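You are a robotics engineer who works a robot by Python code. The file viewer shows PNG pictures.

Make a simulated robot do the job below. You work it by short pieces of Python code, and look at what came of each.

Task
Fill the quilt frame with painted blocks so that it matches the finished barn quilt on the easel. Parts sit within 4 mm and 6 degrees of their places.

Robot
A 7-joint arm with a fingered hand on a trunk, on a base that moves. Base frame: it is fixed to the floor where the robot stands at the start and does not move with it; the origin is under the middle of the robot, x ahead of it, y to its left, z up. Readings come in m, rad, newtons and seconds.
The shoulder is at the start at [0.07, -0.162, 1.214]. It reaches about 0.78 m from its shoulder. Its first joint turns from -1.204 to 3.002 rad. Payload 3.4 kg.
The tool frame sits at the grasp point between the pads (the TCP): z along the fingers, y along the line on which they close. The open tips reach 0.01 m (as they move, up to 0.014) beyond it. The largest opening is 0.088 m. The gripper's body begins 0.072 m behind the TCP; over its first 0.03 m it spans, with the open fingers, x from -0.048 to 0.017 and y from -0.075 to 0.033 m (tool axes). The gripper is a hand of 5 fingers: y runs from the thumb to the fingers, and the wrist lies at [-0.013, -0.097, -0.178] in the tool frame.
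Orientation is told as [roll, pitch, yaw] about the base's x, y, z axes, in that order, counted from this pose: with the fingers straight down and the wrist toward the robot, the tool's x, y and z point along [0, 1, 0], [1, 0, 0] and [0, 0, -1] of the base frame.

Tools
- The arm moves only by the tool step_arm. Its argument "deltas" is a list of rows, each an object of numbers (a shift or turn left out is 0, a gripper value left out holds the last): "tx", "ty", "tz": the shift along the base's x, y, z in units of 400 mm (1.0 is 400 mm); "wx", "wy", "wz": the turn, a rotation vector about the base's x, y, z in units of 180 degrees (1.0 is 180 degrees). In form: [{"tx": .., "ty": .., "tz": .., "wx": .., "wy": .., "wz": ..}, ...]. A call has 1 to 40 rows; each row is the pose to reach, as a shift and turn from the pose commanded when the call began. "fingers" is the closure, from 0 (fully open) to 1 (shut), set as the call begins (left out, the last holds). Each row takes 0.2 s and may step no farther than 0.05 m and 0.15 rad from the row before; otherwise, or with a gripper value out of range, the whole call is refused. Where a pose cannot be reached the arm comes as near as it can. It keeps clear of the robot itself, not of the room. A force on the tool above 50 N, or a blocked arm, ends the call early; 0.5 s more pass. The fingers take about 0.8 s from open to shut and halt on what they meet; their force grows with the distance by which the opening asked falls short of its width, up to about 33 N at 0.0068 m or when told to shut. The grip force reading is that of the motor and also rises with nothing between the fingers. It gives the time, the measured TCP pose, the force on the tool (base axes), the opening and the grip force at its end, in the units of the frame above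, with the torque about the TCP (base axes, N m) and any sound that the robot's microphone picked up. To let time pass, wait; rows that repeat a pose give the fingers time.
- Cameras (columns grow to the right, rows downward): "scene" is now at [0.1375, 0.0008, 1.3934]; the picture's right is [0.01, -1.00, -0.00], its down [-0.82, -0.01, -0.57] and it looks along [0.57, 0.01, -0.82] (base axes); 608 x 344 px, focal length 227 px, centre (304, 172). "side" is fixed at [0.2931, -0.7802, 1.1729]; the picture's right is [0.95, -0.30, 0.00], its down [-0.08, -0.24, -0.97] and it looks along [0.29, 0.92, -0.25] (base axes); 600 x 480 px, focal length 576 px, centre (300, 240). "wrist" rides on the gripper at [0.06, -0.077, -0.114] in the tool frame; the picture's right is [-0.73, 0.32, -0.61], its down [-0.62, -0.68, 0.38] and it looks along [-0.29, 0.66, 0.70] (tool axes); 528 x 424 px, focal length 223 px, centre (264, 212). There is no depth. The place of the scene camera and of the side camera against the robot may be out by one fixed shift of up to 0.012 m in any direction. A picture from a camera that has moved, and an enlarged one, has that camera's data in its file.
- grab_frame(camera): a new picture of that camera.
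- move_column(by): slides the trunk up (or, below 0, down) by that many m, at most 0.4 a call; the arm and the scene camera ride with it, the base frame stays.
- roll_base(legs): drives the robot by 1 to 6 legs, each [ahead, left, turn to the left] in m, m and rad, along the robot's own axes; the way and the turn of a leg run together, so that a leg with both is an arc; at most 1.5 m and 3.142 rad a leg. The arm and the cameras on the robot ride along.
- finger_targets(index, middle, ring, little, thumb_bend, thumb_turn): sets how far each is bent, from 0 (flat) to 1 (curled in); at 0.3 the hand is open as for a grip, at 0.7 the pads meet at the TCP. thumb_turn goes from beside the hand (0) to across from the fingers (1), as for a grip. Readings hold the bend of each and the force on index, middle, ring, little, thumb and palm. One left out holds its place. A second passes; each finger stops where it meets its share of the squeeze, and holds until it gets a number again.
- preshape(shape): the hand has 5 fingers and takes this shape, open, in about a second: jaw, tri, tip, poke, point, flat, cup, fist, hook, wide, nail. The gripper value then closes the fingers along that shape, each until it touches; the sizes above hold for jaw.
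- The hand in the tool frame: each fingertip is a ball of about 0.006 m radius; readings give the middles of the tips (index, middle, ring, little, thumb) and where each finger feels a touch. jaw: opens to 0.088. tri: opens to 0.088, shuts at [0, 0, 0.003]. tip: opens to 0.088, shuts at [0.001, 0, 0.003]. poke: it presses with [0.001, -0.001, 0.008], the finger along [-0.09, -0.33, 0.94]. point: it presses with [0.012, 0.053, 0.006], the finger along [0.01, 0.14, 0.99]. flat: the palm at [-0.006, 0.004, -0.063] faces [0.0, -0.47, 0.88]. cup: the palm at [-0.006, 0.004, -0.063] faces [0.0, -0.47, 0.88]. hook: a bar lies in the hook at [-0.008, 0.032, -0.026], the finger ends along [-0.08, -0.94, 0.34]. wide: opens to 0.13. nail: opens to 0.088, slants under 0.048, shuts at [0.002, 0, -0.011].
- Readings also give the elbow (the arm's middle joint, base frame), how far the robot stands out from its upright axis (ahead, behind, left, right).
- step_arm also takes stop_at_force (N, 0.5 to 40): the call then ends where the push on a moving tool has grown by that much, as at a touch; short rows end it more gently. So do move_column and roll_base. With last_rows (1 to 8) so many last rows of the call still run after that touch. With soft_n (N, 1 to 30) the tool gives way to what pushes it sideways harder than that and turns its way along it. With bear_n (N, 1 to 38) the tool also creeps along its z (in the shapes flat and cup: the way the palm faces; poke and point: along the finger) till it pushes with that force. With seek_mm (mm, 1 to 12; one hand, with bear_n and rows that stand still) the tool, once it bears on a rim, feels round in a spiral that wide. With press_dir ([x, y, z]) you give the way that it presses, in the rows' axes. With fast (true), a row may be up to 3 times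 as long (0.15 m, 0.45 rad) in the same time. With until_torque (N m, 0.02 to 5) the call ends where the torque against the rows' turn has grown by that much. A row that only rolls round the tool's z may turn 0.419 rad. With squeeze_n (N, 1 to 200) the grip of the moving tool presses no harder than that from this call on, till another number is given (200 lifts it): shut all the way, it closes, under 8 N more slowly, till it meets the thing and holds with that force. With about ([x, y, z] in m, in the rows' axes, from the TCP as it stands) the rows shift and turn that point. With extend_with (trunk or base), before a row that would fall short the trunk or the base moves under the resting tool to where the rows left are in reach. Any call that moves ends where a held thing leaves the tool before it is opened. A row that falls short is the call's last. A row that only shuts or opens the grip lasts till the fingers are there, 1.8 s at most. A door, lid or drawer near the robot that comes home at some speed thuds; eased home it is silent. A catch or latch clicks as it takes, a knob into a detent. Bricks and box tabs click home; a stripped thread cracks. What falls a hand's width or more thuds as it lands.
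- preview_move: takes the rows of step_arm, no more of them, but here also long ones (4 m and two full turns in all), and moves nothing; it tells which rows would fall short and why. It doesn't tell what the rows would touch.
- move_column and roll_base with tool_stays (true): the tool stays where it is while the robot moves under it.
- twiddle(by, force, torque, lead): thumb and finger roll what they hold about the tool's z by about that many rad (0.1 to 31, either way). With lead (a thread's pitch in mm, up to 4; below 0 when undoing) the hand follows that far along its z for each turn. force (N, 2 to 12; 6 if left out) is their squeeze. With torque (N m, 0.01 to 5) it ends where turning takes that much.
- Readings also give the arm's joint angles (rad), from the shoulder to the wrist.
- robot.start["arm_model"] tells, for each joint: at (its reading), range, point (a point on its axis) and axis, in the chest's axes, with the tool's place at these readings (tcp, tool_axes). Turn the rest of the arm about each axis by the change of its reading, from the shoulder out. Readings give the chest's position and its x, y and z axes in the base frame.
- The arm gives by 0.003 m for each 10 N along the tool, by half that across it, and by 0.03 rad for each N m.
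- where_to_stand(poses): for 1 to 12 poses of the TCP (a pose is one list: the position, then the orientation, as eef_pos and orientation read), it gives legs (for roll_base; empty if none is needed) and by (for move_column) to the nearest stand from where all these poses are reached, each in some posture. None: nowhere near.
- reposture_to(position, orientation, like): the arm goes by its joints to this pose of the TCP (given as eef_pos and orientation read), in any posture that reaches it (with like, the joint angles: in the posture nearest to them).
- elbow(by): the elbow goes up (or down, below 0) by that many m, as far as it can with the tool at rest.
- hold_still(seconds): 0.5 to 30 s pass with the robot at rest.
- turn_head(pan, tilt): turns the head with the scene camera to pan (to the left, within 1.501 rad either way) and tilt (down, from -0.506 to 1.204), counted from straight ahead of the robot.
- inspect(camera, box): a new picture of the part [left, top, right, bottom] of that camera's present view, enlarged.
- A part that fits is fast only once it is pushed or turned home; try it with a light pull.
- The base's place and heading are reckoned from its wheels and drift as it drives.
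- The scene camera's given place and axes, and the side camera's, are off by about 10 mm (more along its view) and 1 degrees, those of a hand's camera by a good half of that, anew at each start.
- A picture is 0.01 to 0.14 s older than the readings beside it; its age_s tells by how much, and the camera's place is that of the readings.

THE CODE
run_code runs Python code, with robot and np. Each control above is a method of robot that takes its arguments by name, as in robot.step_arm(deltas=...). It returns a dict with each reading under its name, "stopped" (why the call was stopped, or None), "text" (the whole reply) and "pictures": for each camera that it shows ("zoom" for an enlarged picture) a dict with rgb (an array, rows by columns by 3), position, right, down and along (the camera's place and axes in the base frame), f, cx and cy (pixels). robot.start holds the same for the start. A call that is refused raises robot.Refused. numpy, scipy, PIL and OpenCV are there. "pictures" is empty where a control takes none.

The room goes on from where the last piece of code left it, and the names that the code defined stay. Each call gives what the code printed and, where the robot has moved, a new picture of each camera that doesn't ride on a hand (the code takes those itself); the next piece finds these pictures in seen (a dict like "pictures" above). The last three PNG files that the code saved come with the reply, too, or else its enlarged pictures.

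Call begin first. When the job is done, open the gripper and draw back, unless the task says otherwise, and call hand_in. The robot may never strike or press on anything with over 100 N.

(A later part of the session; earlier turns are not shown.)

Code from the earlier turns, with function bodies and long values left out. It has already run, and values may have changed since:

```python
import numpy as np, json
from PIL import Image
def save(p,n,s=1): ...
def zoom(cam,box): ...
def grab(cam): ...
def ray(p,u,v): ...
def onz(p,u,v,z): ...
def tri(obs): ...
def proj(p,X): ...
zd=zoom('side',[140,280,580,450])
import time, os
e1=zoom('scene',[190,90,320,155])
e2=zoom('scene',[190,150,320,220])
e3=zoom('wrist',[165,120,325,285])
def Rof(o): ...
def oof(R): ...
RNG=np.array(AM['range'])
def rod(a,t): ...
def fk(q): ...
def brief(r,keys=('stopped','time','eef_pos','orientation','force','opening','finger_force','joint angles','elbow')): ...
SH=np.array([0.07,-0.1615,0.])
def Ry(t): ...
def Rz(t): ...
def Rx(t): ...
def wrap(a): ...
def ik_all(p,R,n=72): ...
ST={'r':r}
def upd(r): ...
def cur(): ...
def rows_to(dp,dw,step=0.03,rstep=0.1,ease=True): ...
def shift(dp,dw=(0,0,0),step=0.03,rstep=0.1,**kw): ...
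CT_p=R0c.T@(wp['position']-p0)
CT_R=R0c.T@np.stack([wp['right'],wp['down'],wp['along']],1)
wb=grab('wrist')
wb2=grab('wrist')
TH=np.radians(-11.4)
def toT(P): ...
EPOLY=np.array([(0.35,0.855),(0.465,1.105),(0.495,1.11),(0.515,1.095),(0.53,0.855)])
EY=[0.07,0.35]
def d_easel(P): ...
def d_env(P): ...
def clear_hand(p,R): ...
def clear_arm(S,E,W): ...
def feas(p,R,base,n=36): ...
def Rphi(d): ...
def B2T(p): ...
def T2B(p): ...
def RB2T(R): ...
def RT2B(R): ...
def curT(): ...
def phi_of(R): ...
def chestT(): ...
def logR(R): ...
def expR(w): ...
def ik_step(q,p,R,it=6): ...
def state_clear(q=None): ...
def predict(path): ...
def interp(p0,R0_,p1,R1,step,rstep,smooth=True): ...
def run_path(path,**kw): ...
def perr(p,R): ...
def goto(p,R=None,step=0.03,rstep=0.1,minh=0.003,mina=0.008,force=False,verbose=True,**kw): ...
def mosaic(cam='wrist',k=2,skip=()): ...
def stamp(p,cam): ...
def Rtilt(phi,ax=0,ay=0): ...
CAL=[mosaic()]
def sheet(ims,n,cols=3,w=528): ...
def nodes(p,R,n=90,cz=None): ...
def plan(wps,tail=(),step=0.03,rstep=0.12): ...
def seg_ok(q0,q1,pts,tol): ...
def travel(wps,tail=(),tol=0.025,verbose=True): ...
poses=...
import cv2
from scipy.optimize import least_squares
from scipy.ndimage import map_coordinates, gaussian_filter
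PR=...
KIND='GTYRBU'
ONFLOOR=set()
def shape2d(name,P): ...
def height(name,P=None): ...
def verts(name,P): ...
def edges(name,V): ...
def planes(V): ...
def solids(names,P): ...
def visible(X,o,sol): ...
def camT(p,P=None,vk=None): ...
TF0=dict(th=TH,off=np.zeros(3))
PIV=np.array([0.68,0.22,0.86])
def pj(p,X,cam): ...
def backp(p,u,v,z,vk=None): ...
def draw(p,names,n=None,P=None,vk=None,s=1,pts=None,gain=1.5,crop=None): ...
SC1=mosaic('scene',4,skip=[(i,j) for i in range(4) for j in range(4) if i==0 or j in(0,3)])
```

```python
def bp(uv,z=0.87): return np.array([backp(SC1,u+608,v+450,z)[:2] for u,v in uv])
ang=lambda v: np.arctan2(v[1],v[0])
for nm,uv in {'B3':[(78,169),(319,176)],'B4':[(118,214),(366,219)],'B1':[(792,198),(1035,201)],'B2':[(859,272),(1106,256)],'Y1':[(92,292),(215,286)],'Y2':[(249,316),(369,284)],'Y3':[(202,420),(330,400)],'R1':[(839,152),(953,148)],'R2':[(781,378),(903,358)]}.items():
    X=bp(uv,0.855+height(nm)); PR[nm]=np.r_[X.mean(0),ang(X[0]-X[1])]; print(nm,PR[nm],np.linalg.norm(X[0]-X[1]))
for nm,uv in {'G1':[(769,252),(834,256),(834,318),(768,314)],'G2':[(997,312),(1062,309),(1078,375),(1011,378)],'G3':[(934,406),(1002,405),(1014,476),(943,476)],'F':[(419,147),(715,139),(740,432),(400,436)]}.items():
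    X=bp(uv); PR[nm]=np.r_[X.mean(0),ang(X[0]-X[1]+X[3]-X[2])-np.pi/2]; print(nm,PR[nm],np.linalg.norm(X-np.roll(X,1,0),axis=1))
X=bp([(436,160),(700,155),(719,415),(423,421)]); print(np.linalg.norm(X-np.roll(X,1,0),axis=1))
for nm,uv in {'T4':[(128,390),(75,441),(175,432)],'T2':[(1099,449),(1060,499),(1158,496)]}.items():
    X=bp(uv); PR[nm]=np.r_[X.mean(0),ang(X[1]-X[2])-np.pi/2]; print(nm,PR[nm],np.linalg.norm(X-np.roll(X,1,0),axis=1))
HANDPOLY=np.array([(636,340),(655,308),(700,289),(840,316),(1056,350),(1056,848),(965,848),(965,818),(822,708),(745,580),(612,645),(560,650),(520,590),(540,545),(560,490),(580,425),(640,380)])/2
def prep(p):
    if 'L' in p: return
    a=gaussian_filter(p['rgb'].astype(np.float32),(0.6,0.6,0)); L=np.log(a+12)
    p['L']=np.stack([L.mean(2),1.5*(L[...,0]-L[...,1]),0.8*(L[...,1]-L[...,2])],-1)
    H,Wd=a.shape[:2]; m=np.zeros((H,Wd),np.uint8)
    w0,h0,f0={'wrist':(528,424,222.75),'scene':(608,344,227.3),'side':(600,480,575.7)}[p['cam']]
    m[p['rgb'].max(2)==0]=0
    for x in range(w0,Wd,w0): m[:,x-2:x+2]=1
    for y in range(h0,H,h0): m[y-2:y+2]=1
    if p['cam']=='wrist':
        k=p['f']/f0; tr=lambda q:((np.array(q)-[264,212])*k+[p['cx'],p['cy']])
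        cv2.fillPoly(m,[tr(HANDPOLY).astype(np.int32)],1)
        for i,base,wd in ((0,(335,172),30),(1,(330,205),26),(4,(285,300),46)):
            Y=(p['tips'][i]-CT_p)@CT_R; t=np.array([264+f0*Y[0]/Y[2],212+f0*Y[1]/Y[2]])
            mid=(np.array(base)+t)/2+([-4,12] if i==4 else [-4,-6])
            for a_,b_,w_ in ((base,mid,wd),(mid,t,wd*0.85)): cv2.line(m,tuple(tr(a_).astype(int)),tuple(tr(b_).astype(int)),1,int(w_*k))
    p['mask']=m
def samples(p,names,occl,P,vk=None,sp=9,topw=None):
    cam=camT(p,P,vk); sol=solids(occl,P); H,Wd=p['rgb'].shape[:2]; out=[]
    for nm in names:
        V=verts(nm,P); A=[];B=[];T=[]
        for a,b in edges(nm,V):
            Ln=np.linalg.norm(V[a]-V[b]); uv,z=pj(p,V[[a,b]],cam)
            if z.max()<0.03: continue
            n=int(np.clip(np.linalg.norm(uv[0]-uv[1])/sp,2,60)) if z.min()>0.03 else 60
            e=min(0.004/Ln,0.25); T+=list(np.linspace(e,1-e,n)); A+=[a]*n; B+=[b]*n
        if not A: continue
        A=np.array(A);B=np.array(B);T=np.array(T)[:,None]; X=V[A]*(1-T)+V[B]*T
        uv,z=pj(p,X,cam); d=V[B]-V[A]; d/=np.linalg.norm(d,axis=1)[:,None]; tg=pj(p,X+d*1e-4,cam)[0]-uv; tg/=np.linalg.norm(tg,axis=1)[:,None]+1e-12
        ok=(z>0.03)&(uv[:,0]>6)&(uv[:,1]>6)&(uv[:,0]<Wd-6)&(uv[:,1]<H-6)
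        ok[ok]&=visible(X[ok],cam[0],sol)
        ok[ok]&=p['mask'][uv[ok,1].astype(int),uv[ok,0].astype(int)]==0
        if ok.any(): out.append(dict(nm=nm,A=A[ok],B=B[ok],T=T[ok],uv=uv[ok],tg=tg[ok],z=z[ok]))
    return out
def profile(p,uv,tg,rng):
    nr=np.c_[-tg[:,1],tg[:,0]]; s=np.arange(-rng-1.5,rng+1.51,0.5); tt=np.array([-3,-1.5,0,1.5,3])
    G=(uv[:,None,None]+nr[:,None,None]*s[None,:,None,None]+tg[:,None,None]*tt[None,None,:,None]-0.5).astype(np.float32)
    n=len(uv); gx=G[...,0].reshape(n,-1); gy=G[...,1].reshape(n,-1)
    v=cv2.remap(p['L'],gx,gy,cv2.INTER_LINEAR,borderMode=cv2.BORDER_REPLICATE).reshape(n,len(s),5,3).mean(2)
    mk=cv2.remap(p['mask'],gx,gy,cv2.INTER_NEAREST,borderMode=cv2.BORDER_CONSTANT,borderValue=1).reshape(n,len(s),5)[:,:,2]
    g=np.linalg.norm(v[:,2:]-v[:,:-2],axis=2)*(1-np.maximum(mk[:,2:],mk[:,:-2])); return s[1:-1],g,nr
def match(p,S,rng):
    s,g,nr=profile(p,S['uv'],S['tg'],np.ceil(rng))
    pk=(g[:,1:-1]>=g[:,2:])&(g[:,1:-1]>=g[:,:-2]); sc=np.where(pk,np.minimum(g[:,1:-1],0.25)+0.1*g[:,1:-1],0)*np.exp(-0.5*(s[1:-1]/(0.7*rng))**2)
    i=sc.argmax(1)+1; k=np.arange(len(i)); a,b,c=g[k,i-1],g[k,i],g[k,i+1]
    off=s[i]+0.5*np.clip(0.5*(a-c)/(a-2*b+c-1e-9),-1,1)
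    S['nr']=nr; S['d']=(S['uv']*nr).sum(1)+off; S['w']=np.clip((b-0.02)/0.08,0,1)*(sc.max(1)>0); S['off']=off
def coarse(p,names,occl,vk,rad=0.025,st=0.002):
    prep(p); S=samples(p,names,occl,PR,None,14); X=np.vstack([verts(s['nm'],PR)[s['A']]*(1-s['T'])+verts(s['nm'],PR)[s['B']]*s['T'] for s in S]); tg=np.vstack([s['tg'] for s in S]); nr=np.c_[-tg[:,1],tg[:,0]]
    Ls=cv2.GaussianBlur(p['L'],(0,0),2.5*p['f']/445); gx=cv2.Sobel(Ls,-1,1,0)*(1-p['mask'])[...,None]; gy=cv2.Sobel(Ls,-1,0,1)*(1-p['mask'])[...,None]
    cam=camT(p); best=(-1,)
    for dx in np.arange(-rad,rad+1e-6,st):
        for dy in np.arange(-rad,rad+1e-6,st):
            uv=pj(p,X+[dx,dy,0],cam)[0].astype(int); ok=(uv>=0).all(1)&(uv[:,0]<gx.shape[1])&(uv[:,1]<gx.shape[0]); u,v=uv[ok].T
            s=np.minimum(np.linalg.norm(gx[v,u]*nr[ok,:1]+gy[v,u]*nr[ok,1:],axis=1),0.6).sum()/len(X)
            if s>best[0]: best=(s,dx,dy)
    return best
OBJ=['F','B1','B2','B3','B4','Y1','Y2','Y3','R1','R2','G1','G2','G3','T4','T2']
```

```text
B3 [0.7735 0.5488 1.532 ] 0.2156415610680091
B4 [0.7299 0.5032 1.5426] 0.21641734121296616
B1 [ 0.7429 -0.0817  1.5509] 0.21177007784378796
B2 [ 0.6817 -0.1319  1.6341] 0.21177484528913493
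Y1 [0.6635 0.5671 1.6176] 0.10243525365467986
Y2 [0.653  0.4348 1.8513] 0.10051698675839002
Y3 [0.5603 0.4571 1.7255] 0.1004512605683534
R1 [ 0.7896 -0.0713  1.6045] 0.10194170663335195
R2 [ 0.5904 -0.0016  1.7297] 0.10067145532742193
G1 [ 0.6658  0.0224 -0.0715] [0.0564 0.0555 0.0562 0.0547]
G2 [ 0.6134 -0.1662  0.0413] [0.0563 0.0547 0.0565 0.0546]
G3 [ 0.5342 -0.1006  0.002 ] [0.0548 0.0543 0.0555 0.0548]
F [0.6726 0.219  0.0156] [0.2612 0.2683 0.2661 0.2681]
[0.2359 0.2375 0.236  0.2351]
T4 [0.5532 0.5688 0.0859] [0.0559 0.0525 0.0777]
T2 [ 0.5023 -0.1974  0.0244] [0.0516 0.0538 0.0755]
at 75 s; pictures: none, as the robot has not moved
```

```python
PR['fdim'][:2]=[0.133,0.118]; PR['dim'][3]=0.213
def fit(views,names,free,occl=None,rngs=(8,5,3,2.5),prior=None,verbose=True,sig=0.5,sp=9):
    "views: list of (picture, view key or None); free: {key: index list or None}; prior: {key:(mean,sigma)}"
    occl=occl or names; prior=prior or {}
    idx=[(k,i) for k,v in free.items() for i in (range(len(PR[k])) if v is None else v)]
    for p,vk in views: prep(p)
    for rng in rngs:
        D=[]
        for p,vk in views:
            S=samples(p,names,occl,PR,vk,sp)
            for s in S: match(p,s,rng)
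            D.append(S)
        def resid(only=None,base=None):
            out=[];Vc={};n=0
            for (p,vk),S in zip(views,D):
                cam=None
                for s in S:
                    if only is not None and not(only in('dim','h','zt','fdim') or only in(s['nm'],vk,p['cam'])): out.append(base[n]); n+=1; continue
                    if cam is None: cam=camT(p,PR,vk)
                    if s['nm'] not in Vc: Vc[s['nm']]=verts(s['nm'],PR)
                    V=Vc[s['nm']]; uv,_=pj(p,V[s['A']]*(1-s['T'])+V[s['B']]*s['T'],cam); out.append((uv*s['nr']).sum(1)-s['d']); n+=1
            return out
        W0=np.concatenate([s['w'] for S in D for s in S])
        rl=resid(); r0=np.concatenate(rl); J=np.zeros((len(r0),len(idx)))
        for j,(k,i) in enumerate(idx):
            PR[k][i]+=1e-6; J[:,j]=(np.concatenate(resid(k,rl))-r0)/1e-6; PR[k][i]-=1e-6
        pw=np.array([1/np.broadcast_to(prior[k][1],PR[k].shape)[i]**2 if k in prior else 1/0.05**2 for k,i in idx])
        pm=np.array([np.broadcast_to(prior[k][0],PR[k].shape)[i]-PR[k][i] if k in prior else 0 for k,i in idx])
        x=np.zeros(len(idx))
        for c in np.geomspace(max(rng*0.6,sig*2),max(sig*1.5,rng*0.2),8):
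            r=r0+J@x; w=W0/(1+(r/c)**2)**2/(sig*3)**2; H=(J.T*w)@J+np.diag(pw); x=np.linalg.solve(H,-(J.T*w)@r0+pw*pm)
        for j,(k,i) in enumerate(idx): PR[k][i]+=x[j]
        r=r0+J@x
    good=(W0>0.3); inl=good&(np.abs(r)<1.2); sd=np.sqrt(np.diag(np.linalg.inv(H)))
    st={};n=0
    for S in D:
        for s in S:
            m=len(s['w']); s['r']=r[n:n+m]; a=st.setdefault(s['nm'],[0,0]); a[0]+=int(inl[n:n+m].sum()); a[1]+=m; n+=m
    if verbose: print('fit: n',len(r),'good',good.sum(),'inl',inl.sum(),'rms %.2f'%np.sqrt((r[inl]**2).mean()))
    return dict(D=D,sd={k:np.array([sd[j] for j,(kk,i) in enumerate(idx) if kk==k]) for k in free},st=st)
t0=time.time()
for i,p in enumerate(CAL):
    b=coarse(p,OBJ,OBJ,None); PR[f'v{i}']=np.array([-b[1],-b[2],0,0,0,0.]); print(i,np.round(b,3))
print(time.time()-t0)
sheet([draw(p,OBJ,vk=f'v{i}',crop=(0,0,760,848)) for i,p in enumerate(CAL) if i in(1,4,5,8,9,11)],'a.png',3,560)
```

```text
0 [ 0.299 -0.011  0.007]
1 [ 0.349 -0.011  0.003]
2 [ 0.345 -0.013 -0.001]
3 [ 0.428 -0.007  0.003]
4 [ 0.357 -0.005  0.007]
5 [ 0.342 -0.003  0.001]
6 [ 0.356 -0.001  0.007]
7 [ 0.385 -0.007  0.003]
8 [ 0.322 -0.005  0.001]
9 [ 0.342 -0.011 -0.005]
10 [ 0.33  -0.011 -0.001]
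11 [ 0.292 -0.003 -0.007]
6.4182679653167725
at 75 s; pictures: a.png
```

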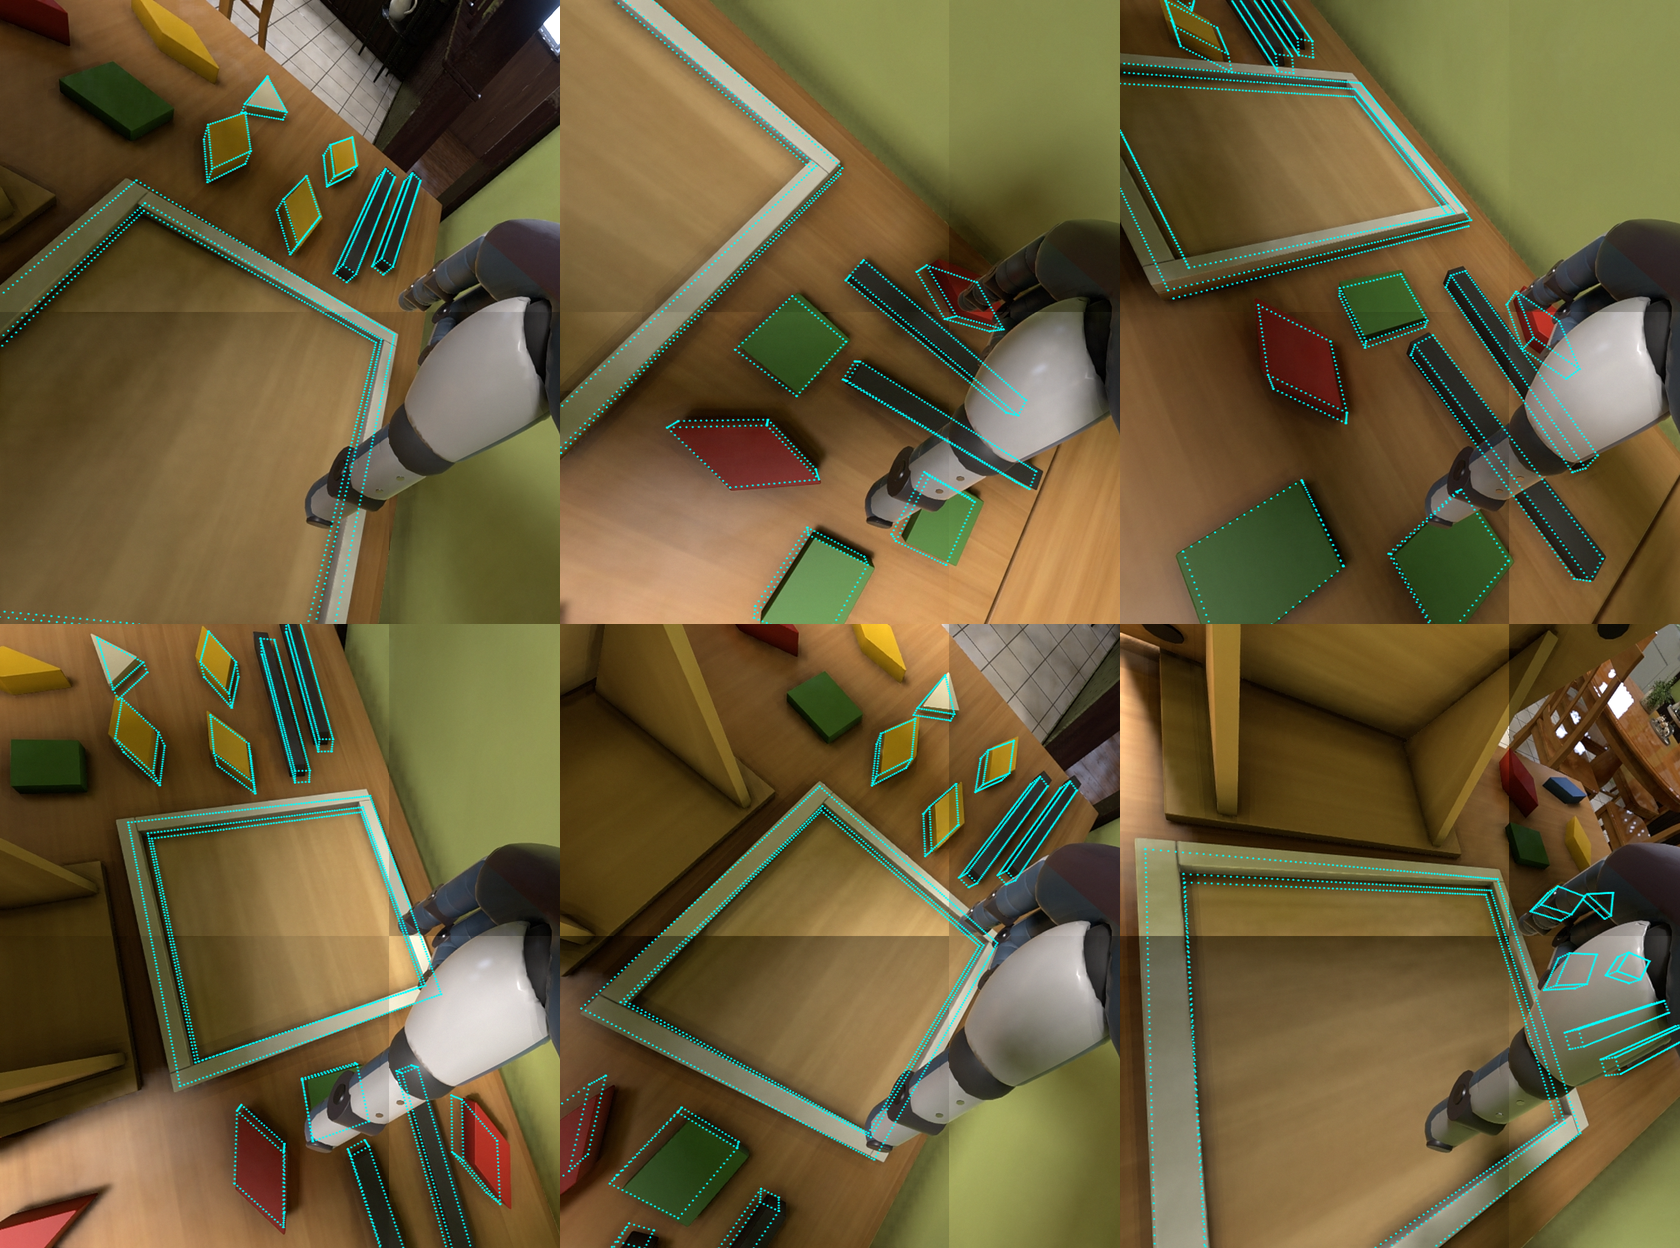

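```python
VW=[(p,f'v{i}') for i,p in enumerate(CAL)]
prep(SC1); SC1['mask'][450+530:]=1; SC1['mask'][:,:612]=1; SC1['mask'][:,1820:]=1
PR['vs']=np.zeros(6)
def freeall(objs=True,dims=True,he=True):
    f={vk:None for p,vk in VW}; f['vs']=None
    if objs: f.update({k:None for k in OBJ})
    if dims: f.update({'dim':None,'h':[0,1,2,3,4],'fdim':None,'zt':None})
    if he: f['wrist']=None
    return f
def pri(sp,sr):
    d={vk:(0,[sp]*3+[sr]*3) for p,vk in VW}; d['wrist']=(0,[0.006]*3+[0.01]*3); d['vs']=(0,[0.02]*3+[0.03]*3); return d
t0=time.time()
res=fit(VW+[(SC1,'vs')],OBJ,freeall(False,False,False),rngs=(14,10,8),prior=pri(0.01,0.015))
res=fit(VW+[(SC1,'vs')],OBJ,freeall(),rngs=(10,7,5),prior=pri(0.002,0.003))
res=fit(VW+[(SC1,'vs')],OBJ,freeall(),rngs=(6,4,3,2.5),prior=pri(0.0005,0.001))
print(time.time()-t0)
for k in ['wrist','zt','dim','h','fdim','F','vs']: print(k,PR[k],res['sd'][k]*1000)
for p,vk in VW: print(vk,PR[vk]*1000)
print(res['st'])
sheet([draw(p,OBJ,vk=f'v{i}',crop=(0,0,760,848)) for i,p in enumerate(CAL) if i in(1,4,5,8,9,11)],'a.png',3,560)
```

```text
fit: n 8790 good 8448 inl 4334 rms 0.62
fit: n 8814 good 8797 inl 8243 rms 0.30
fit: n 8816 good 8786 inl 8471 rms 0.31
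9.112419605255127
wrist [ 0.0027  0.0023  0.0101  0.0003 -0.0049  0.006 ] [0.4815 0.3107 0.5045 0.7898 0.6479 0.889 ]
zt [0.8581] [0.6201]
dim [0.0548 0.0546 0.0544 0.209  0.0186] [0.1187 0.1314 0.3332 0.4554 0.0789]
h [0.0108 0.0112 0.0191 0.0265 0.0199 0.019 ] [0.2049 0.3262 0.2038 0.2028 0.1357]
fdim [0.1318 0.1157 0.0125 0.0207] [0.2246 0.1974 0.1854 0.1775]
F [0.6668 0.2181 0.0303] [0.2636 0.288  1.157 ]
vs [ 0.0023 -0.0003 -0.0066 -0.0046 -0.0123  0.0048] [0.4314 0.2874 1.1916 1.2536 1.7509 1.2357]
v0 [-0.0654  0.3412 -0.3324 -0.3114 -0.4167  0.6755]
v1 [-0.2088 -0.6732 -0.0607 -0.2548 -0.0983  0.3085]
v2 [-0.1105  0.0045  0.5762  0.3027 -0.0083  0.3842]
v3 [ 0.7053  0.1246  0.4154  0.101  -0.2588 -0.3706]
v4 [ 0.1656 -0.4871 -0.2151  0.0401 -0.3381  0.8174]
v5 [-0.7153 -0.0472  0.1258 -0.509   0.2643  0.7746]
v6 [-0.0524  0.079   0.0092  0.262  -0.13   -0.8843]
v7 [-0.0509  0.1522  1.1894 -0.2695 -0.5711  0.1598]
v8 [-0.1484  0.1515 -0.7274  0.5226 -0.1196 -0.024 ]
v9 [-0.5932 -0.096  -0.6299 -0.4069 -0.1513 -0.1623]
v10 [-0.0483 -0.0208 -0.353   0.3464  0.263  -0.7552]
v11 [ 1.1208  0.4713  0.0065 -0.1058 -0.2959 -0.929 ]
{'F': [4095, 4244], 'B1': [546, 556], 'B3': [404, 408], 'B4': [459, 475], 'Y1': [188, 194], 'Y2': [326, 333], 'Y3': [236, 251], 'T4': [161, 174], 'B2': [540, 548], 'R1': [199, 225], 'G1': [455, 473], 'R2': [393, 428], 'G2': [151, 167], 'G3': [242, 248], 'T2': [76, 92]}
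at 75 s; pictures: a.png
```

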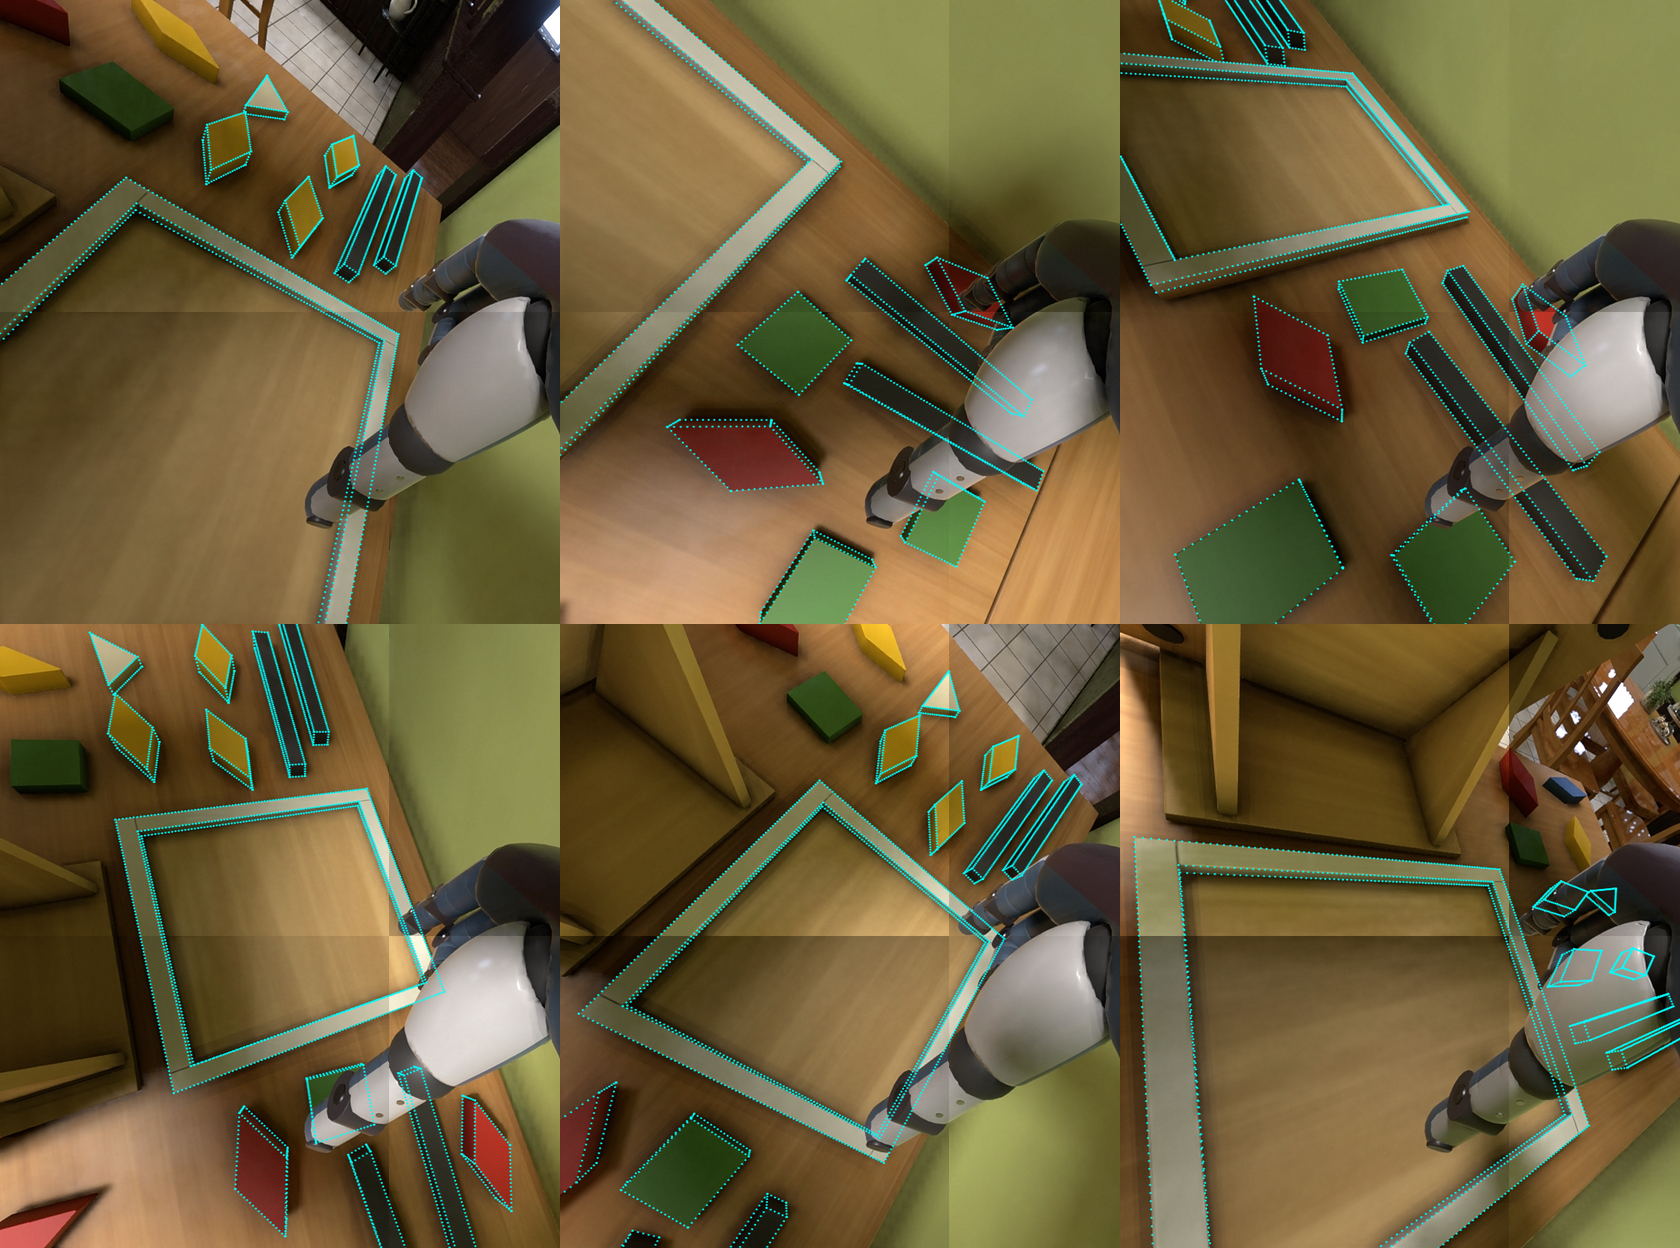

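```python
PR['lens']=np.zeros(4)
def pj(p,X,cam):
    Y=(X-cam[0])@cam[1]; x=Y[:,:2]/Y[:,2:3]
    if p.get('cam')=='wrist':
        l=PR['lens']; x=x*(1+l[0]+l[1]*np.minimum((x**2).sum(1,keepdims=True),3))+l[2:]
    return x*p['f']+[p['cx'],p['cy']],Y[:,2]
import inspect as _i
_fit_old=fit
import types,copy
snap=copy.deepcopy(PR)
# allow 'lens' as a global parameter
fit=types.FunctionType(_fit_old.__code__,_fit_old.__globals__,'fit',_fit_old.__defaults__)
def _repl(c):
    cs=tuple(_repl(k) if isinstance(k,types.CodeType) else (k+('lens',) if k==('dim','h','zt','fdim') else k) for k in c.co_consts); return c.replace(co_consts=cs)
fit.__code__=_repl(_fit_old.__code__)
f=freeall(); f['lens']=[0,1]
res=fit(VW+[(SC1,'vs')],OBJ,f,rngs=(3,2.5,2.5),prior=pri(0.0005,0.001))
for k in ['lens','wrist','zt','dim','h','fdim','F']: print(k,PR[k],res['sd'][k]*1000)
print(np.sqrt(np.mean([PR[vk]**2 for p,vk in VW],0))*1000)
def tipdraw(p,im,s=1,gain=1):
    tf=p['TF']; pt=p['tcp'][0]@Rz(tf['th'])+tf['off']; Rt=Rz(-tf['th'])@p['tcp'][1]; cam=camT(p)
    uv,z=pj(p,pt+p['tips']@Rt.T,cam)
    for i in (0,1,4): cv2.circle(im,(int((uv[i,0]*s-0.5)*16),int((uv[i,1]*s-0.5)*16)),int(0.006*p['f']/z[i]*s*16*np.sqrt(1+((uv[i]-[p['cx'],p['cy']])**2).sum()/p['f']**2)),(0,255,0),1,cv2.LINE_AA,4)
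    return im
ims=[]
for box in ([245,175,315,231],[185,315,255,371]):
    z=stamp(zoom('wrist',box),'wrist'); ims.append(tipdraw(z,np.clip(z['rgb']*1.6,0,255).astype(np.uint8)))
sheet(ims,'a.png',2)
```

```text
fit: n 8818 good 8788 inl 8470 rms 0.31
lens [0.0012 0.0003 0.     0.    ] [1.1318 0.4966]
wrist [ 0.0027  0.0024  0.0098  0.0004 -0.005   0.0061] [0.4864 0.323  0.5714 0.8058 0.6871 0.8976]
zt [0.858] [0.6214]
dim [0.0548 0.0546 0.0543 0.2089 0.0186] [0.119  0.1312 0.3341 0.4619 0.079 ]
h [0.0109 0.0112 0.0191 0.0265 0.0199 0.019 ] [0.204  0.3262 0.2036 0.2031 0.1359]
fdim [0.1318 0.1157 0.0125 0.0207] [0.2254 0.198  0.1883 0.1812]
F [0.6668 0.218  0.0302] [0.264  0.2892 1.1613]
[0.4736 0.3157 0.4961 0.3001 0.2668 0.6303]
at 75 s; pictures: a.png
```

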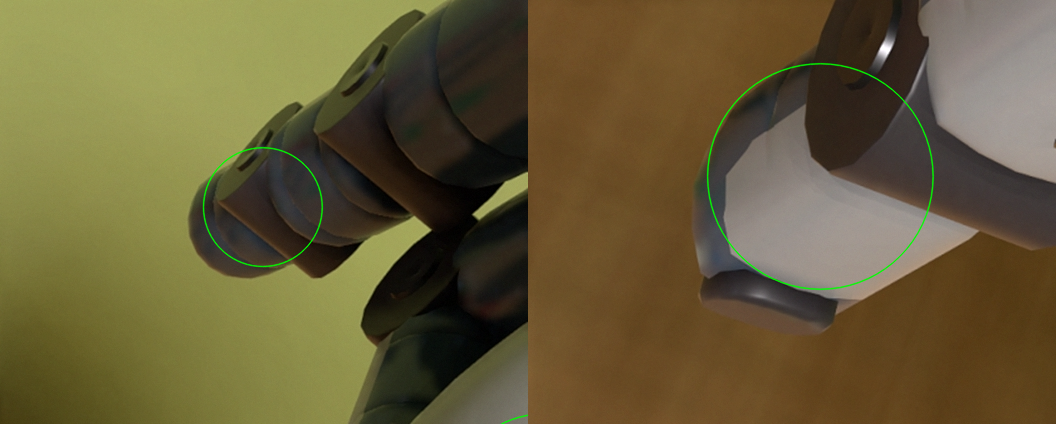

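```python
PR['lens'][:]=0
res=fit(VW+[(SC1,'vs')],OBJ,freeall(),rngs=(2.5,),prior=pri(0.0005,0.001))
r=upd(robot.turn_head(pan=0.0,tilt=0.85))
SD1=mosaic('side',3,skip=[(0,0),(0,2)]); prep(SD1)
SC2=mosaic('scene',4,skip=[(i,j) for i in range(4) for j in range(4) if i<2 or j in(0,3)]); prep(SC2); SC2['mask'][:692]=1; SC2['mask'][:,:612]=1; SC2['mask'][:,1820:]=1
# side camera: start from hand-picked corners
Vf=verts('F',PR); 
pts=[(Vf[3],(964,440)),(Vf[2],(507,461)),(Vf[0],(805,321)),(Vf[1],(446,327))]
G=verts('G2',PR); pts+=[(G[3],(873,723)),(G[2],(737,729)),(G[0],(824,657)),(G[1],(695,664))]
zd['cam']='side'; zd['TF']=TF0
def rs(x):
    PR['side']=x; return np.r_[(pj(zd,np.array([a for a,b in pts]),camT(zd))[0]-np.array([b for a,b in pts])/2).ravel(),x*20]
o=least_squares(rs,np.zeros(6)); PR['side']=o.x; print(o.x,o.fun)
res=fit([(SD1,None)],OBJ,{'side':None},rngs=(8,5,3)); print(PR['side'],res['st'])
b=coarse(SC2,OBJ,OBJ,None); PR['vs2']=np.array([-b[1],-b[2],0,0,0,0.])
res=fit([(SC1,None)],OBJ,{'scene':None},rngs=(16,12,8,5,3)); print(PR['scene'],res['st'])
PR['vs2'][:]=0; res=fit([(SC2,'vs2')],OBJ,{'vs2':None},rngs=(8,5,3)); print(PR['vs2'],res['st'])
draw(SD1,OBJ,'a.png',crop=(400,350,1800,1400),gain=1.3); draw(SC2,OBJ,'b.png',vk='vs2',crop=(608,688,1824,1376))
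```

```text
fit: n 8818 good 8786 inl 8463 rms 0.31
[-0.0175 -0.0028 -0.0172 -0.0048 -0.0128 -0.0105] [ 0.6982  0.8017  0.4408 -1.175  -0.4784 -0.7405 -0.1134  1.0983  0.3519 -0.45    0.2468  1.1171 -1.3667 -0.4925  0.1924 -0.1619 -0.3502 -0.0563 -0.343
 -0.0952 -0.2555 -0.2098]
fit: n 1163 good 1163 inl 1081 rms 0.48
[-0.0128  0.0023 -0.01    0.0018 -0.0158 -0.0038] {'F': [334, 360], 'B1': [119, 126], 'B2': [135, 146], 'B3': [40, 40], 'B4': [37, 37], 'Y1': [20, 21], 'Y2': [21, 23], 'Y3': [7, 8], 'R1': [62, 69], 'R2': [57, 59], 'G1': [46, 46], 'G2': [65, 81], 'G3': [63, 71], 'T2': [75, 76]}
fit: n 1048 good 1048 inl 964 rms 0.27
[-0.0015  0.01    0.0065  0.0123  0.0021 -0.0063] {'F': [207, 243], 'B1': [90, 91], 'B2': [92, 92], 'B3': [88, 89], 'B4': [76, 77], 'Y1': [42, 45], 'Y2': [44, 48], 'Y3': [31, 35], 'R1': [38, 44], 'R2': [38, 45], 'G1': [45, 45], 'G2': [48, 48], 'G3': [47, 48], 'T4': [40, 48], 'T2': [38, 50]}
fit: n 1172 good 1170 inl 1074 rms 0.26
[-0.0007  0.      0.0015  0.0004 -0.0001  0.0002] {'F': [242, 287], 'B1': [93, 94], 'B2': [90, 90], 'B3': [89, 91], 'B4': [91, 94], 'Y1': [51, 52], 'Y2': [48, 52], 'Y3': [44, 52], 'R1': [39, 45], 'R2': [42, 52], 'G1': [45, 45], 'G2': [54, 56], 'G3': [60, 61], 'T4': [49, 55], 'T2': [37, 46]}
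at 76 s; pictures: scene, side, a.png, b.png
```

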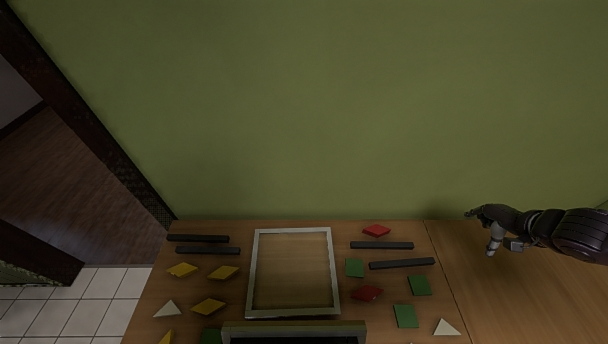

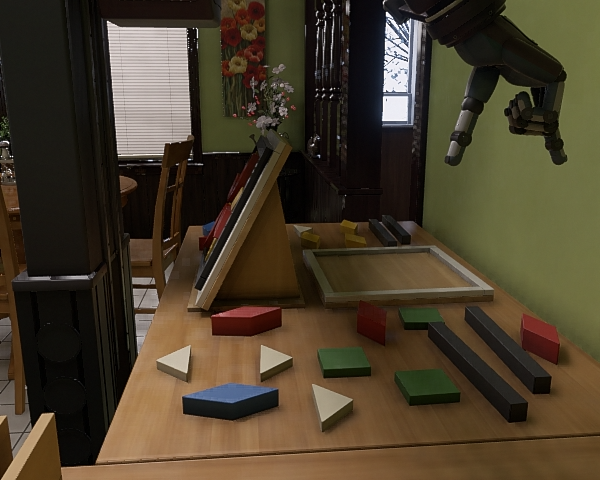

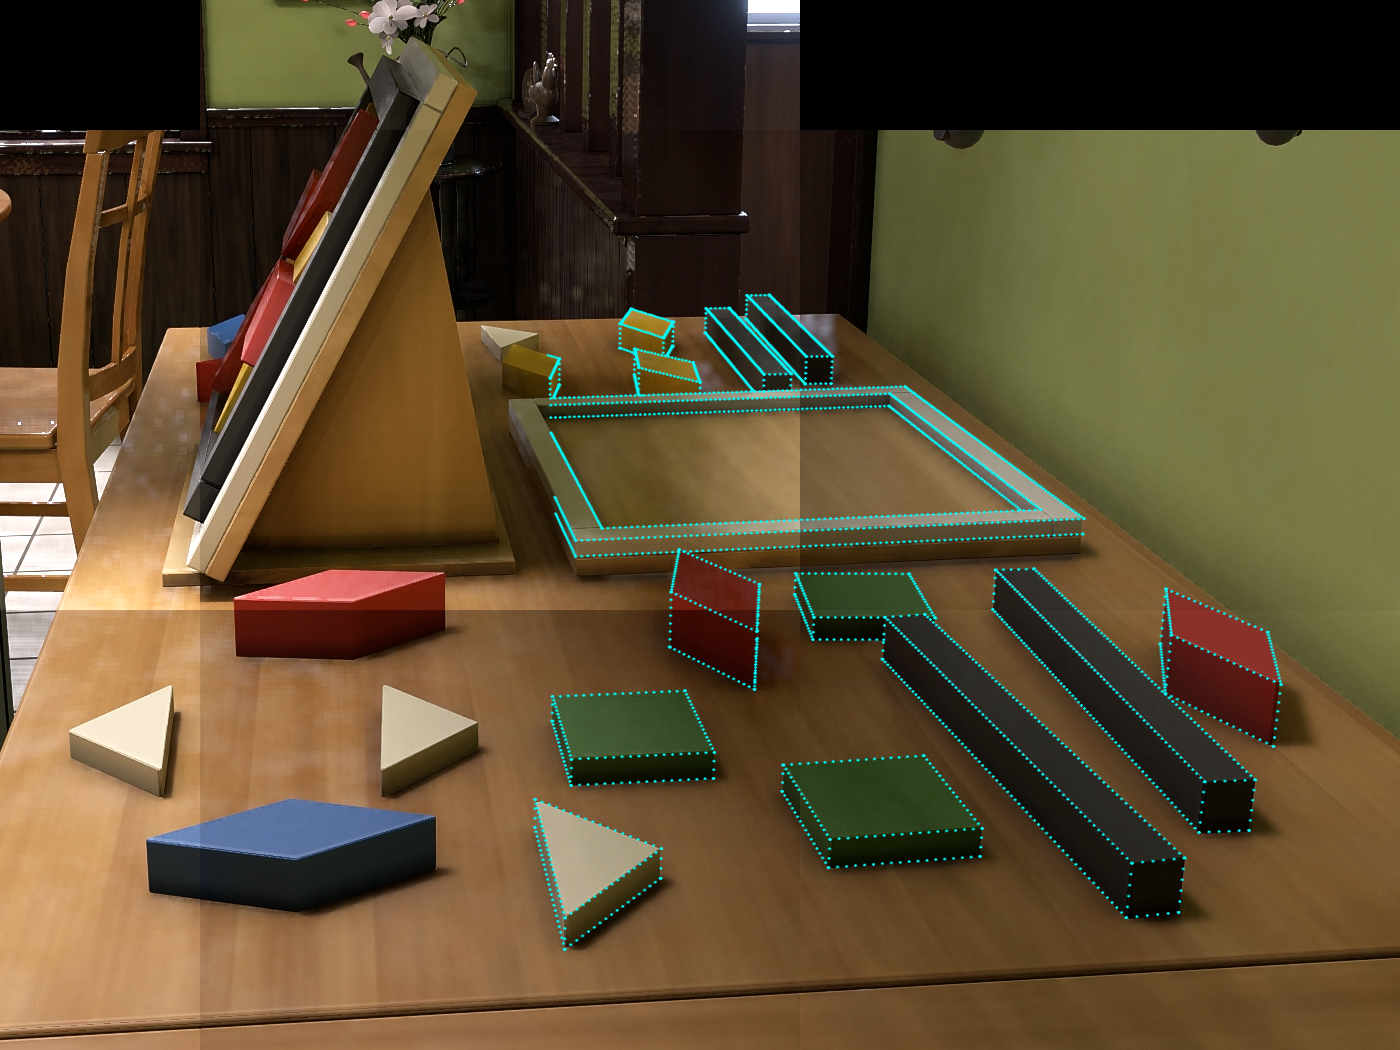

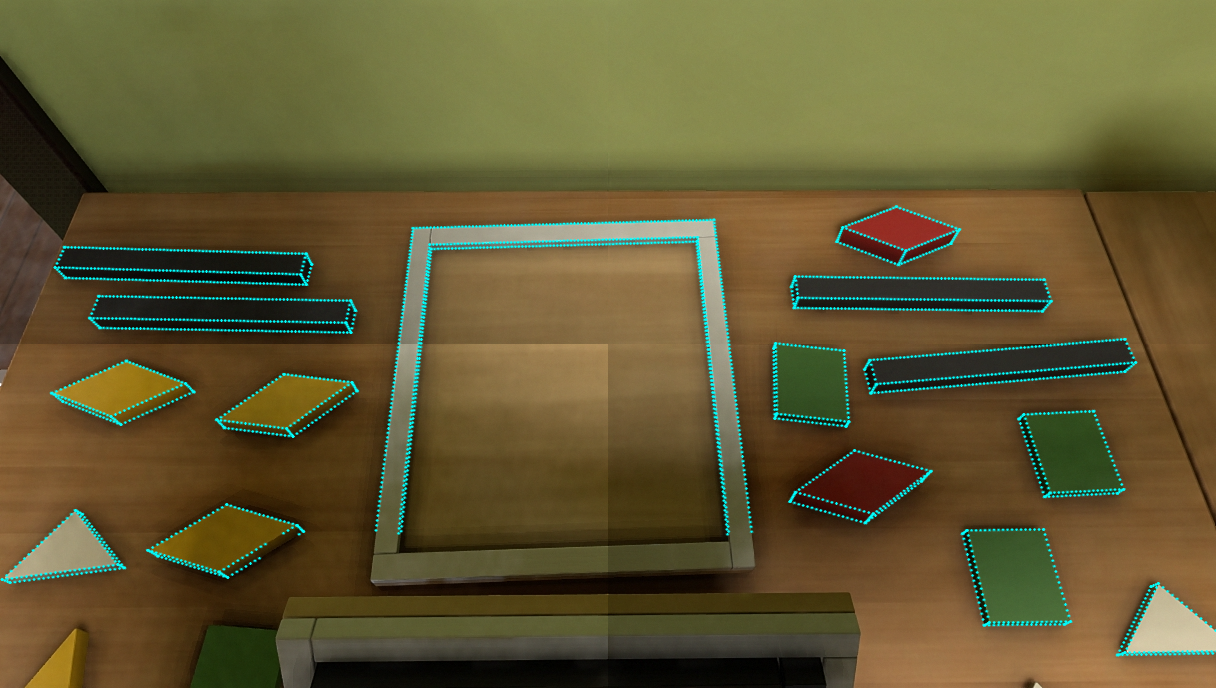

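```python
def rayT(p,u,v,vk=None):
    o,R=camT(p,None,vk); d=R@np.array([(u-p['cx'])/p['f'],(v-p['cy'])/p['f'],1]); return o,d/np.linalg.norm(d)
def triT(rs):
    A=np.zeros((3,3));b=np.zeros(3)
    for o,d in rs: M=np.eye(3)-np.outer(d,d);A+=M;b+=M@o
    X=np.linalg.solve(A,b); return X,np.round([np.linalg.norm(np.cross(X-o,d)) for o,d in rs],4)
sd=lambda u,v: rayT(SD1,u+400,v+350); s2=lambda u,v: rayT(SC2,u+608,v+688,'vs2')
print('top back right',triT([sd(476,92),s2(851,593)])); print('top back left',triT([sd(437,52),s2(289,598)]))
print('top front right',triT([sd(443,72),s2(861,633)])); print('top front left',triT([sd(411,39),s2(276,638)]))
zt=PR['zt'][0]
print('plate back right',backp(SD1,514+400,573+350,zt),'front right',backp(SD1,163+400,587+350,zt),'gusset foot',backp(SD1,498+400,541+350,zt+0.008))
o,d=sd(430,180); print('gusset top',o+d*(0.125-o[1])/d[1]); o,d=sd(186,560); print('board bottom front',o+d*(0.085-o[1])/d[1]); o,d=sd(186,510); print('bar bottom front',o+d*(0.1-o[1])/d[1])
print('table back',backp(SC2,84+608,193+688,zt,'vs2'),backp(SC2,1083+608,190+688,zt,'vs2'),backp(SD1,836+400,315+350,zt))
print('table front',backp(SD1,165+400,329+350,zt),backp(SD1,0+400,762+350,zt))
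sb=lambda uv,z: np.array([backp(SD1,u+400,v+350,zt+z)[:2] for u,v in uv])
X=sb([(234,601),(445,573)],0.0265); PR['R3']=np.r_[X.mean(0),ang(X[1]-X[0])]
X=sb([(147,841),(436,816)],0.019); PR['U1']=np.r_[X.mean(0),ang(X[1]-X[0])]
X=sb([(477,722),(383,686),(381,769)],0.011); PR['T1']=np.r_[X.mean(0),ang(X[1]-X[2])-np.pi/2]
X=sb([(70,734),(165,770),(172,686)],0.011); PR['T3']=np.r_[X.mean(0),ang(X[1]-X[2])-np.pi/2]
wb2.update(cam='wrist',TF=TF0); wb.update(cam='wrist',TF=TF0)
wl=lambda uv,z: np.array([backp(wb2,u/2,v/2,zt+z)[:2] for u,v in uv])
X=wl([(758,114),(868,97)],0.019); PR['Y4']=np.r_[X.mean(0),ang(X[1]-X[0])]
X=wl([(677,229),(772,198)],0.0265); PR['R4']=np.r_[X.mean(0),ang(X[1]-X[0])]
X=wl([(693,153),(699,70)],0.019); PR['U2']=np.r_[X.mean(0),ang(X[1]-X[0])]
c8=CAL[8]; X=np.array([backp(c8,u*760/560,(v-624)*760/560,zt+0.011,'v8')[:2] for u,v in [(10,740),(80,740),(82,784),(10,784)]]); PR['G4']=np.r_[X.mean(0),ang(X[1]-X[0])]
OBJ+=['R3','U1','T1','T3','Y4','R4','U2','G4']
for k in OBJ: print(k,PR[k][:2],np.degrees(PR[k][2]).round(1))
```

```text
top back right (array([0.4896, 0.0706, 1.1   ]), array([0., 0.]))
top back left (array([0.4874, 0.3337, 1.0996]), array([0.0005, 0.0005]))
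top front right (array([0.4739, 0.0708, 1.1089]), array([0.0009, 0.0009]))
top front left (array([0.4715, 0.3337, 1.1073]), array([0.0001, 0.0001]))
plate back right [0.5097 0.0947 0.8581] front right [0.336  0.0919 0.8581] gusset foot [0.504  0.12   0.8661]
gusset top [0.4711 0.125  1.0525]
board bottom front [0.3485 0.085  0.8744]
bar bottom front [0.3482 0.1    0.8948]
table back [0.8411 0.6673 0.8581] [ 0.8445 -0.2579  0.8581] [0.8364 0.6592 0.8581]
table front [0.2838 0.6593 0.8581] [ 0.2905 -0.088   0.8581]
F [0.6668 0.2181] 1.7
B1 [ 0.7394 -0.0785] 89.2
B2 [ 0.6794 -0.1285] 94.6
B3 [0.7646 0.5467] 88.3
B4 [0.7218 0.5008] 88.9
Y1 [0.6593 0.5625] 94.1
Y2 [0.6498 0.4315] 105.9
Y3 [0.5576 0.4533] 98.7
R1 [ 0.7913 -0.0708] 88.9
R2 [ 0.5912 -0.0004] 97.8
G1 [0.6671 0.0234] -6.1
G2 [ 0.616  -0.1654] 2.5
G3 [ 0.5363 -0.0997] 0.5
T4 [0.5511 0.5643] 6.6
T2 [ 0.5053 -0.1956] 0.6
R3 [0.4239 0.0168] 15.0
U1 [ 0.4067 -0.184 ] 4.6
T1 [ 0.4513 -0.0927] -2.1
T3 [ 0.343  -0.0864] -176.8
Y4 [0.4573 0.5464] -7.7
R4 [0.3759 0.4465] 8.8
U2 [0.3466 0.5757] 86.9
G4 [0.4791 0.427 ] -2.9
at 76 s; pictures: none, as the robot has not moved
```

```python
EPOLY=np.array([(0.335,0.858),(0.338,0.90),(0.455,1.10),(0.473,1.111),(0.491,1.101),(0.506,0.858)]);EY=[0.068,0.336];WALLX=0.841
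OCC=[planes(np.array([[x,y,z] for y in EY for x,z in [(0.345,0.875),(0.46,1.105),(0.473,1.110),(0.491,1.10),(0.366,0.862)]]))]+[planes(np.array([[x,y,z] for y in yy for x,z in [(0.37,0.86),(0.471,1.06),(0.505,0.86)]])) for yy in((0.118,0.132),(0.274,0.288))]
def solids(names,P):
    out=[]
    for nm in names:
        V=verts(nm,P)
        if nm=='F':
            for i in range(4):
                j=(i+1)%4; e=V[j]-V[i]; e/=np.linalg.norm(e); wv=P['fdim'][0]-P['fdim'][1]
                top=np.array([V[i],V[j],V[4+j]+e*wv,V[4+i]-e*wv]); bot=top.copy(); bot[:,2]=P['zt'][0]; out.append(planes(np.vstack([top,bot])))
        else: out.append(planes(V))
    return out+OCC
def F2T(x):
    f=PR['F']; return np.r_[f[:2]+Rz(f[2])[:2,:2]@np.array(x[:2]),x[2]+f[2]]
def T2F(x):
    f=PR['F']; return np.r_[Rz(-f[2])[:2,:2]@(np.array(x[:2])-f[:2]),x[2]-f[2]]
def layout(s=0.0558,bw=0.0199):
    L={}; hi=s*(1+0.5**0.5)
    for k in range(4):   # k=0 far, 1 left, 2 near, 3 right
        R2=Rz(k*np.pi/2)[:2,:2]; a=k*np.pi/2; d=s*np.cos(np.pi/8)
        L[f'B{k}']=np.r_[R2@[hi+bw/2,bw/2],a+np.pi/2]
        L[f'G{k}']=np.r_[R2@[hi-s/2,hi-s/2],a]
        L[f'T{k}']=np.r_[R2@[hi-s*0.5**0.5/3,0],a+np.pi]
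        L[f'Y{k}']=np.r_[R2@[d*np.cos(np.pi/8),d*np.sin(np.pi/8)],a+np.pi/8]
        L[f'R{k}']=np.r_[R2@[d*np.cos(np.pi/8),-d*np.sin(np.pi/8)],a-np.pi/8]
    return L
LAY=layout()
# easel quilt as a virtual frame
ex=np.array([np.cos(np.radians(62)),0,np.sin(np.radians(62))]); ey=np.array([-0.009,1,0]); ey-=ex*(ex@ey); ey/=np.linalg.norm(ey); RE=np.stack([ex,ey,np.cross(ex,ey)],1)
cE=np.array([0.4727,0.2022,1.108])-ex*0.1318; cF=np.r_[PR['F'][:2],zt+PR['fdim'][3]]; M=Rz(PR['F'][2])@RE.T
PR['none']=np.zeros(6); EV=[]
for i,(p,cam) in enumerate([(e1,'scene'),(e2,'scene'),(e3,'wrist')]):
    p=dict(p); p.update(cam=cam,TF=TF0,tips=np.array(robot.start['fingertips'])); prep(p); o,R=camT(p); o=M@(o-cE)+cF; R=M@R
    p.update(cam='none',TF=dict(th=0,off=np.zeros(3)),position=o,right=R[:,0],down=R[:,1],along=R[:,2]); EV.append((p,f've{i}')); PR[f've{i}']=np.zeros(6)
EN=[k+'e' for k in LAY]
for k in LAY: PR[k+'e']=F2T(LAY[k]); ONFLOOR.add(k+'e')
_O=OCC; OCC=[]
for p,vk in EV:
    b=coarse(p,['F']+EN,['F']+EN,None,0.016,0.001); PR[vk][:2]=-np.array(b[1:]); print(b)
snap=copy.deepcopy(PR)
res=fit(EV,['F']+EN,{vk:None for p,vk in EV},rngs=(8,6,4,3))
f={vk:None for p,vk in EV}; f.update({k:None for k in EN})
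res=fit(EV,['F']+EN,f,rngs=(3,2.5,2),prior={k:(PR[k].copy(),[0.002,0.002,0.01]) for k in EN})
for k in LAY:
    d=T2F(PR[k+'e'])-LAY[k]; a=int(k[1])*np.pi/2; print(k,np.round(Rz(-a)[:2,:2]@d[:2]*1000,2),np.degrees(d[2]).round(2),res['st'].get(k+'e'))
sheet([draw(p,['F']+EN,vk=vk) for p,vk in EV],'a.png',2,760); OCC=_O
```

```text
(np.float64(0.4052503595794233), np.float64(0.0020000000000000157), np.float64(-0.000999999999999987))
(np.float64(0.40391445922546726), np.float64(0.0030000000000000165), np.float64(-0.000999999999999987))
(np.float64(0.5447168284819274), np.float64(0.0030000000000000165), np.float64(0.0020000000000000157))
fit: n 2244 good 2239 inl 2093 rms 0.38
fit: n 2265 good 2252 inl 2143 rms 0.34
B0 [ 0.1  -0.11] -0.02 [150, 165]
G0 [0.11 0.11] 0.03 [77, 79]
T0 [0.37 0.06] -0.09 [52, 53]
Y0 [-0.01 -0.08] -0.02 [96, 97]
R0 [ 0.1  -0.14] 0.18 [60, 68]
B1 [-0.18 -0.13] -0.0 [172, 174]
G1 [-0.01 -0.03] 0.03 [48, 49]
T1 [-0.15 -0.23] -0.08 [52, 54]
Y1 [-0.1  -0.03] 0.01 [55, 56]
R1 [-0.07  0.17] -0.06 [91, 102]
B2 [-0.15  0.07] -0.01 [160, 163]
G2 [-0.    0.21] 0.02 [34, 34]
T2 [-0.27  0.69] 0.0 [25, 25]
Y2 [-0.65  0.19] 0.07 [53, 55]
R2 [0.26 0.01] 0.03 [74, 85]
B3 [ 0.11 -0.  ] -0.02 [184, 187]
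G3 [-0.06  0.3 ] 0.03 [26, 26]
T3 [ 0.21 -0.26] 0.08 [40, 40]
Y3 [-0.13  0.  ] -0.08 [78, 82]
R3 [ 0.42 -0.4 ] -0.22 [84, 95]
at 76 s; pictures: a.png
```

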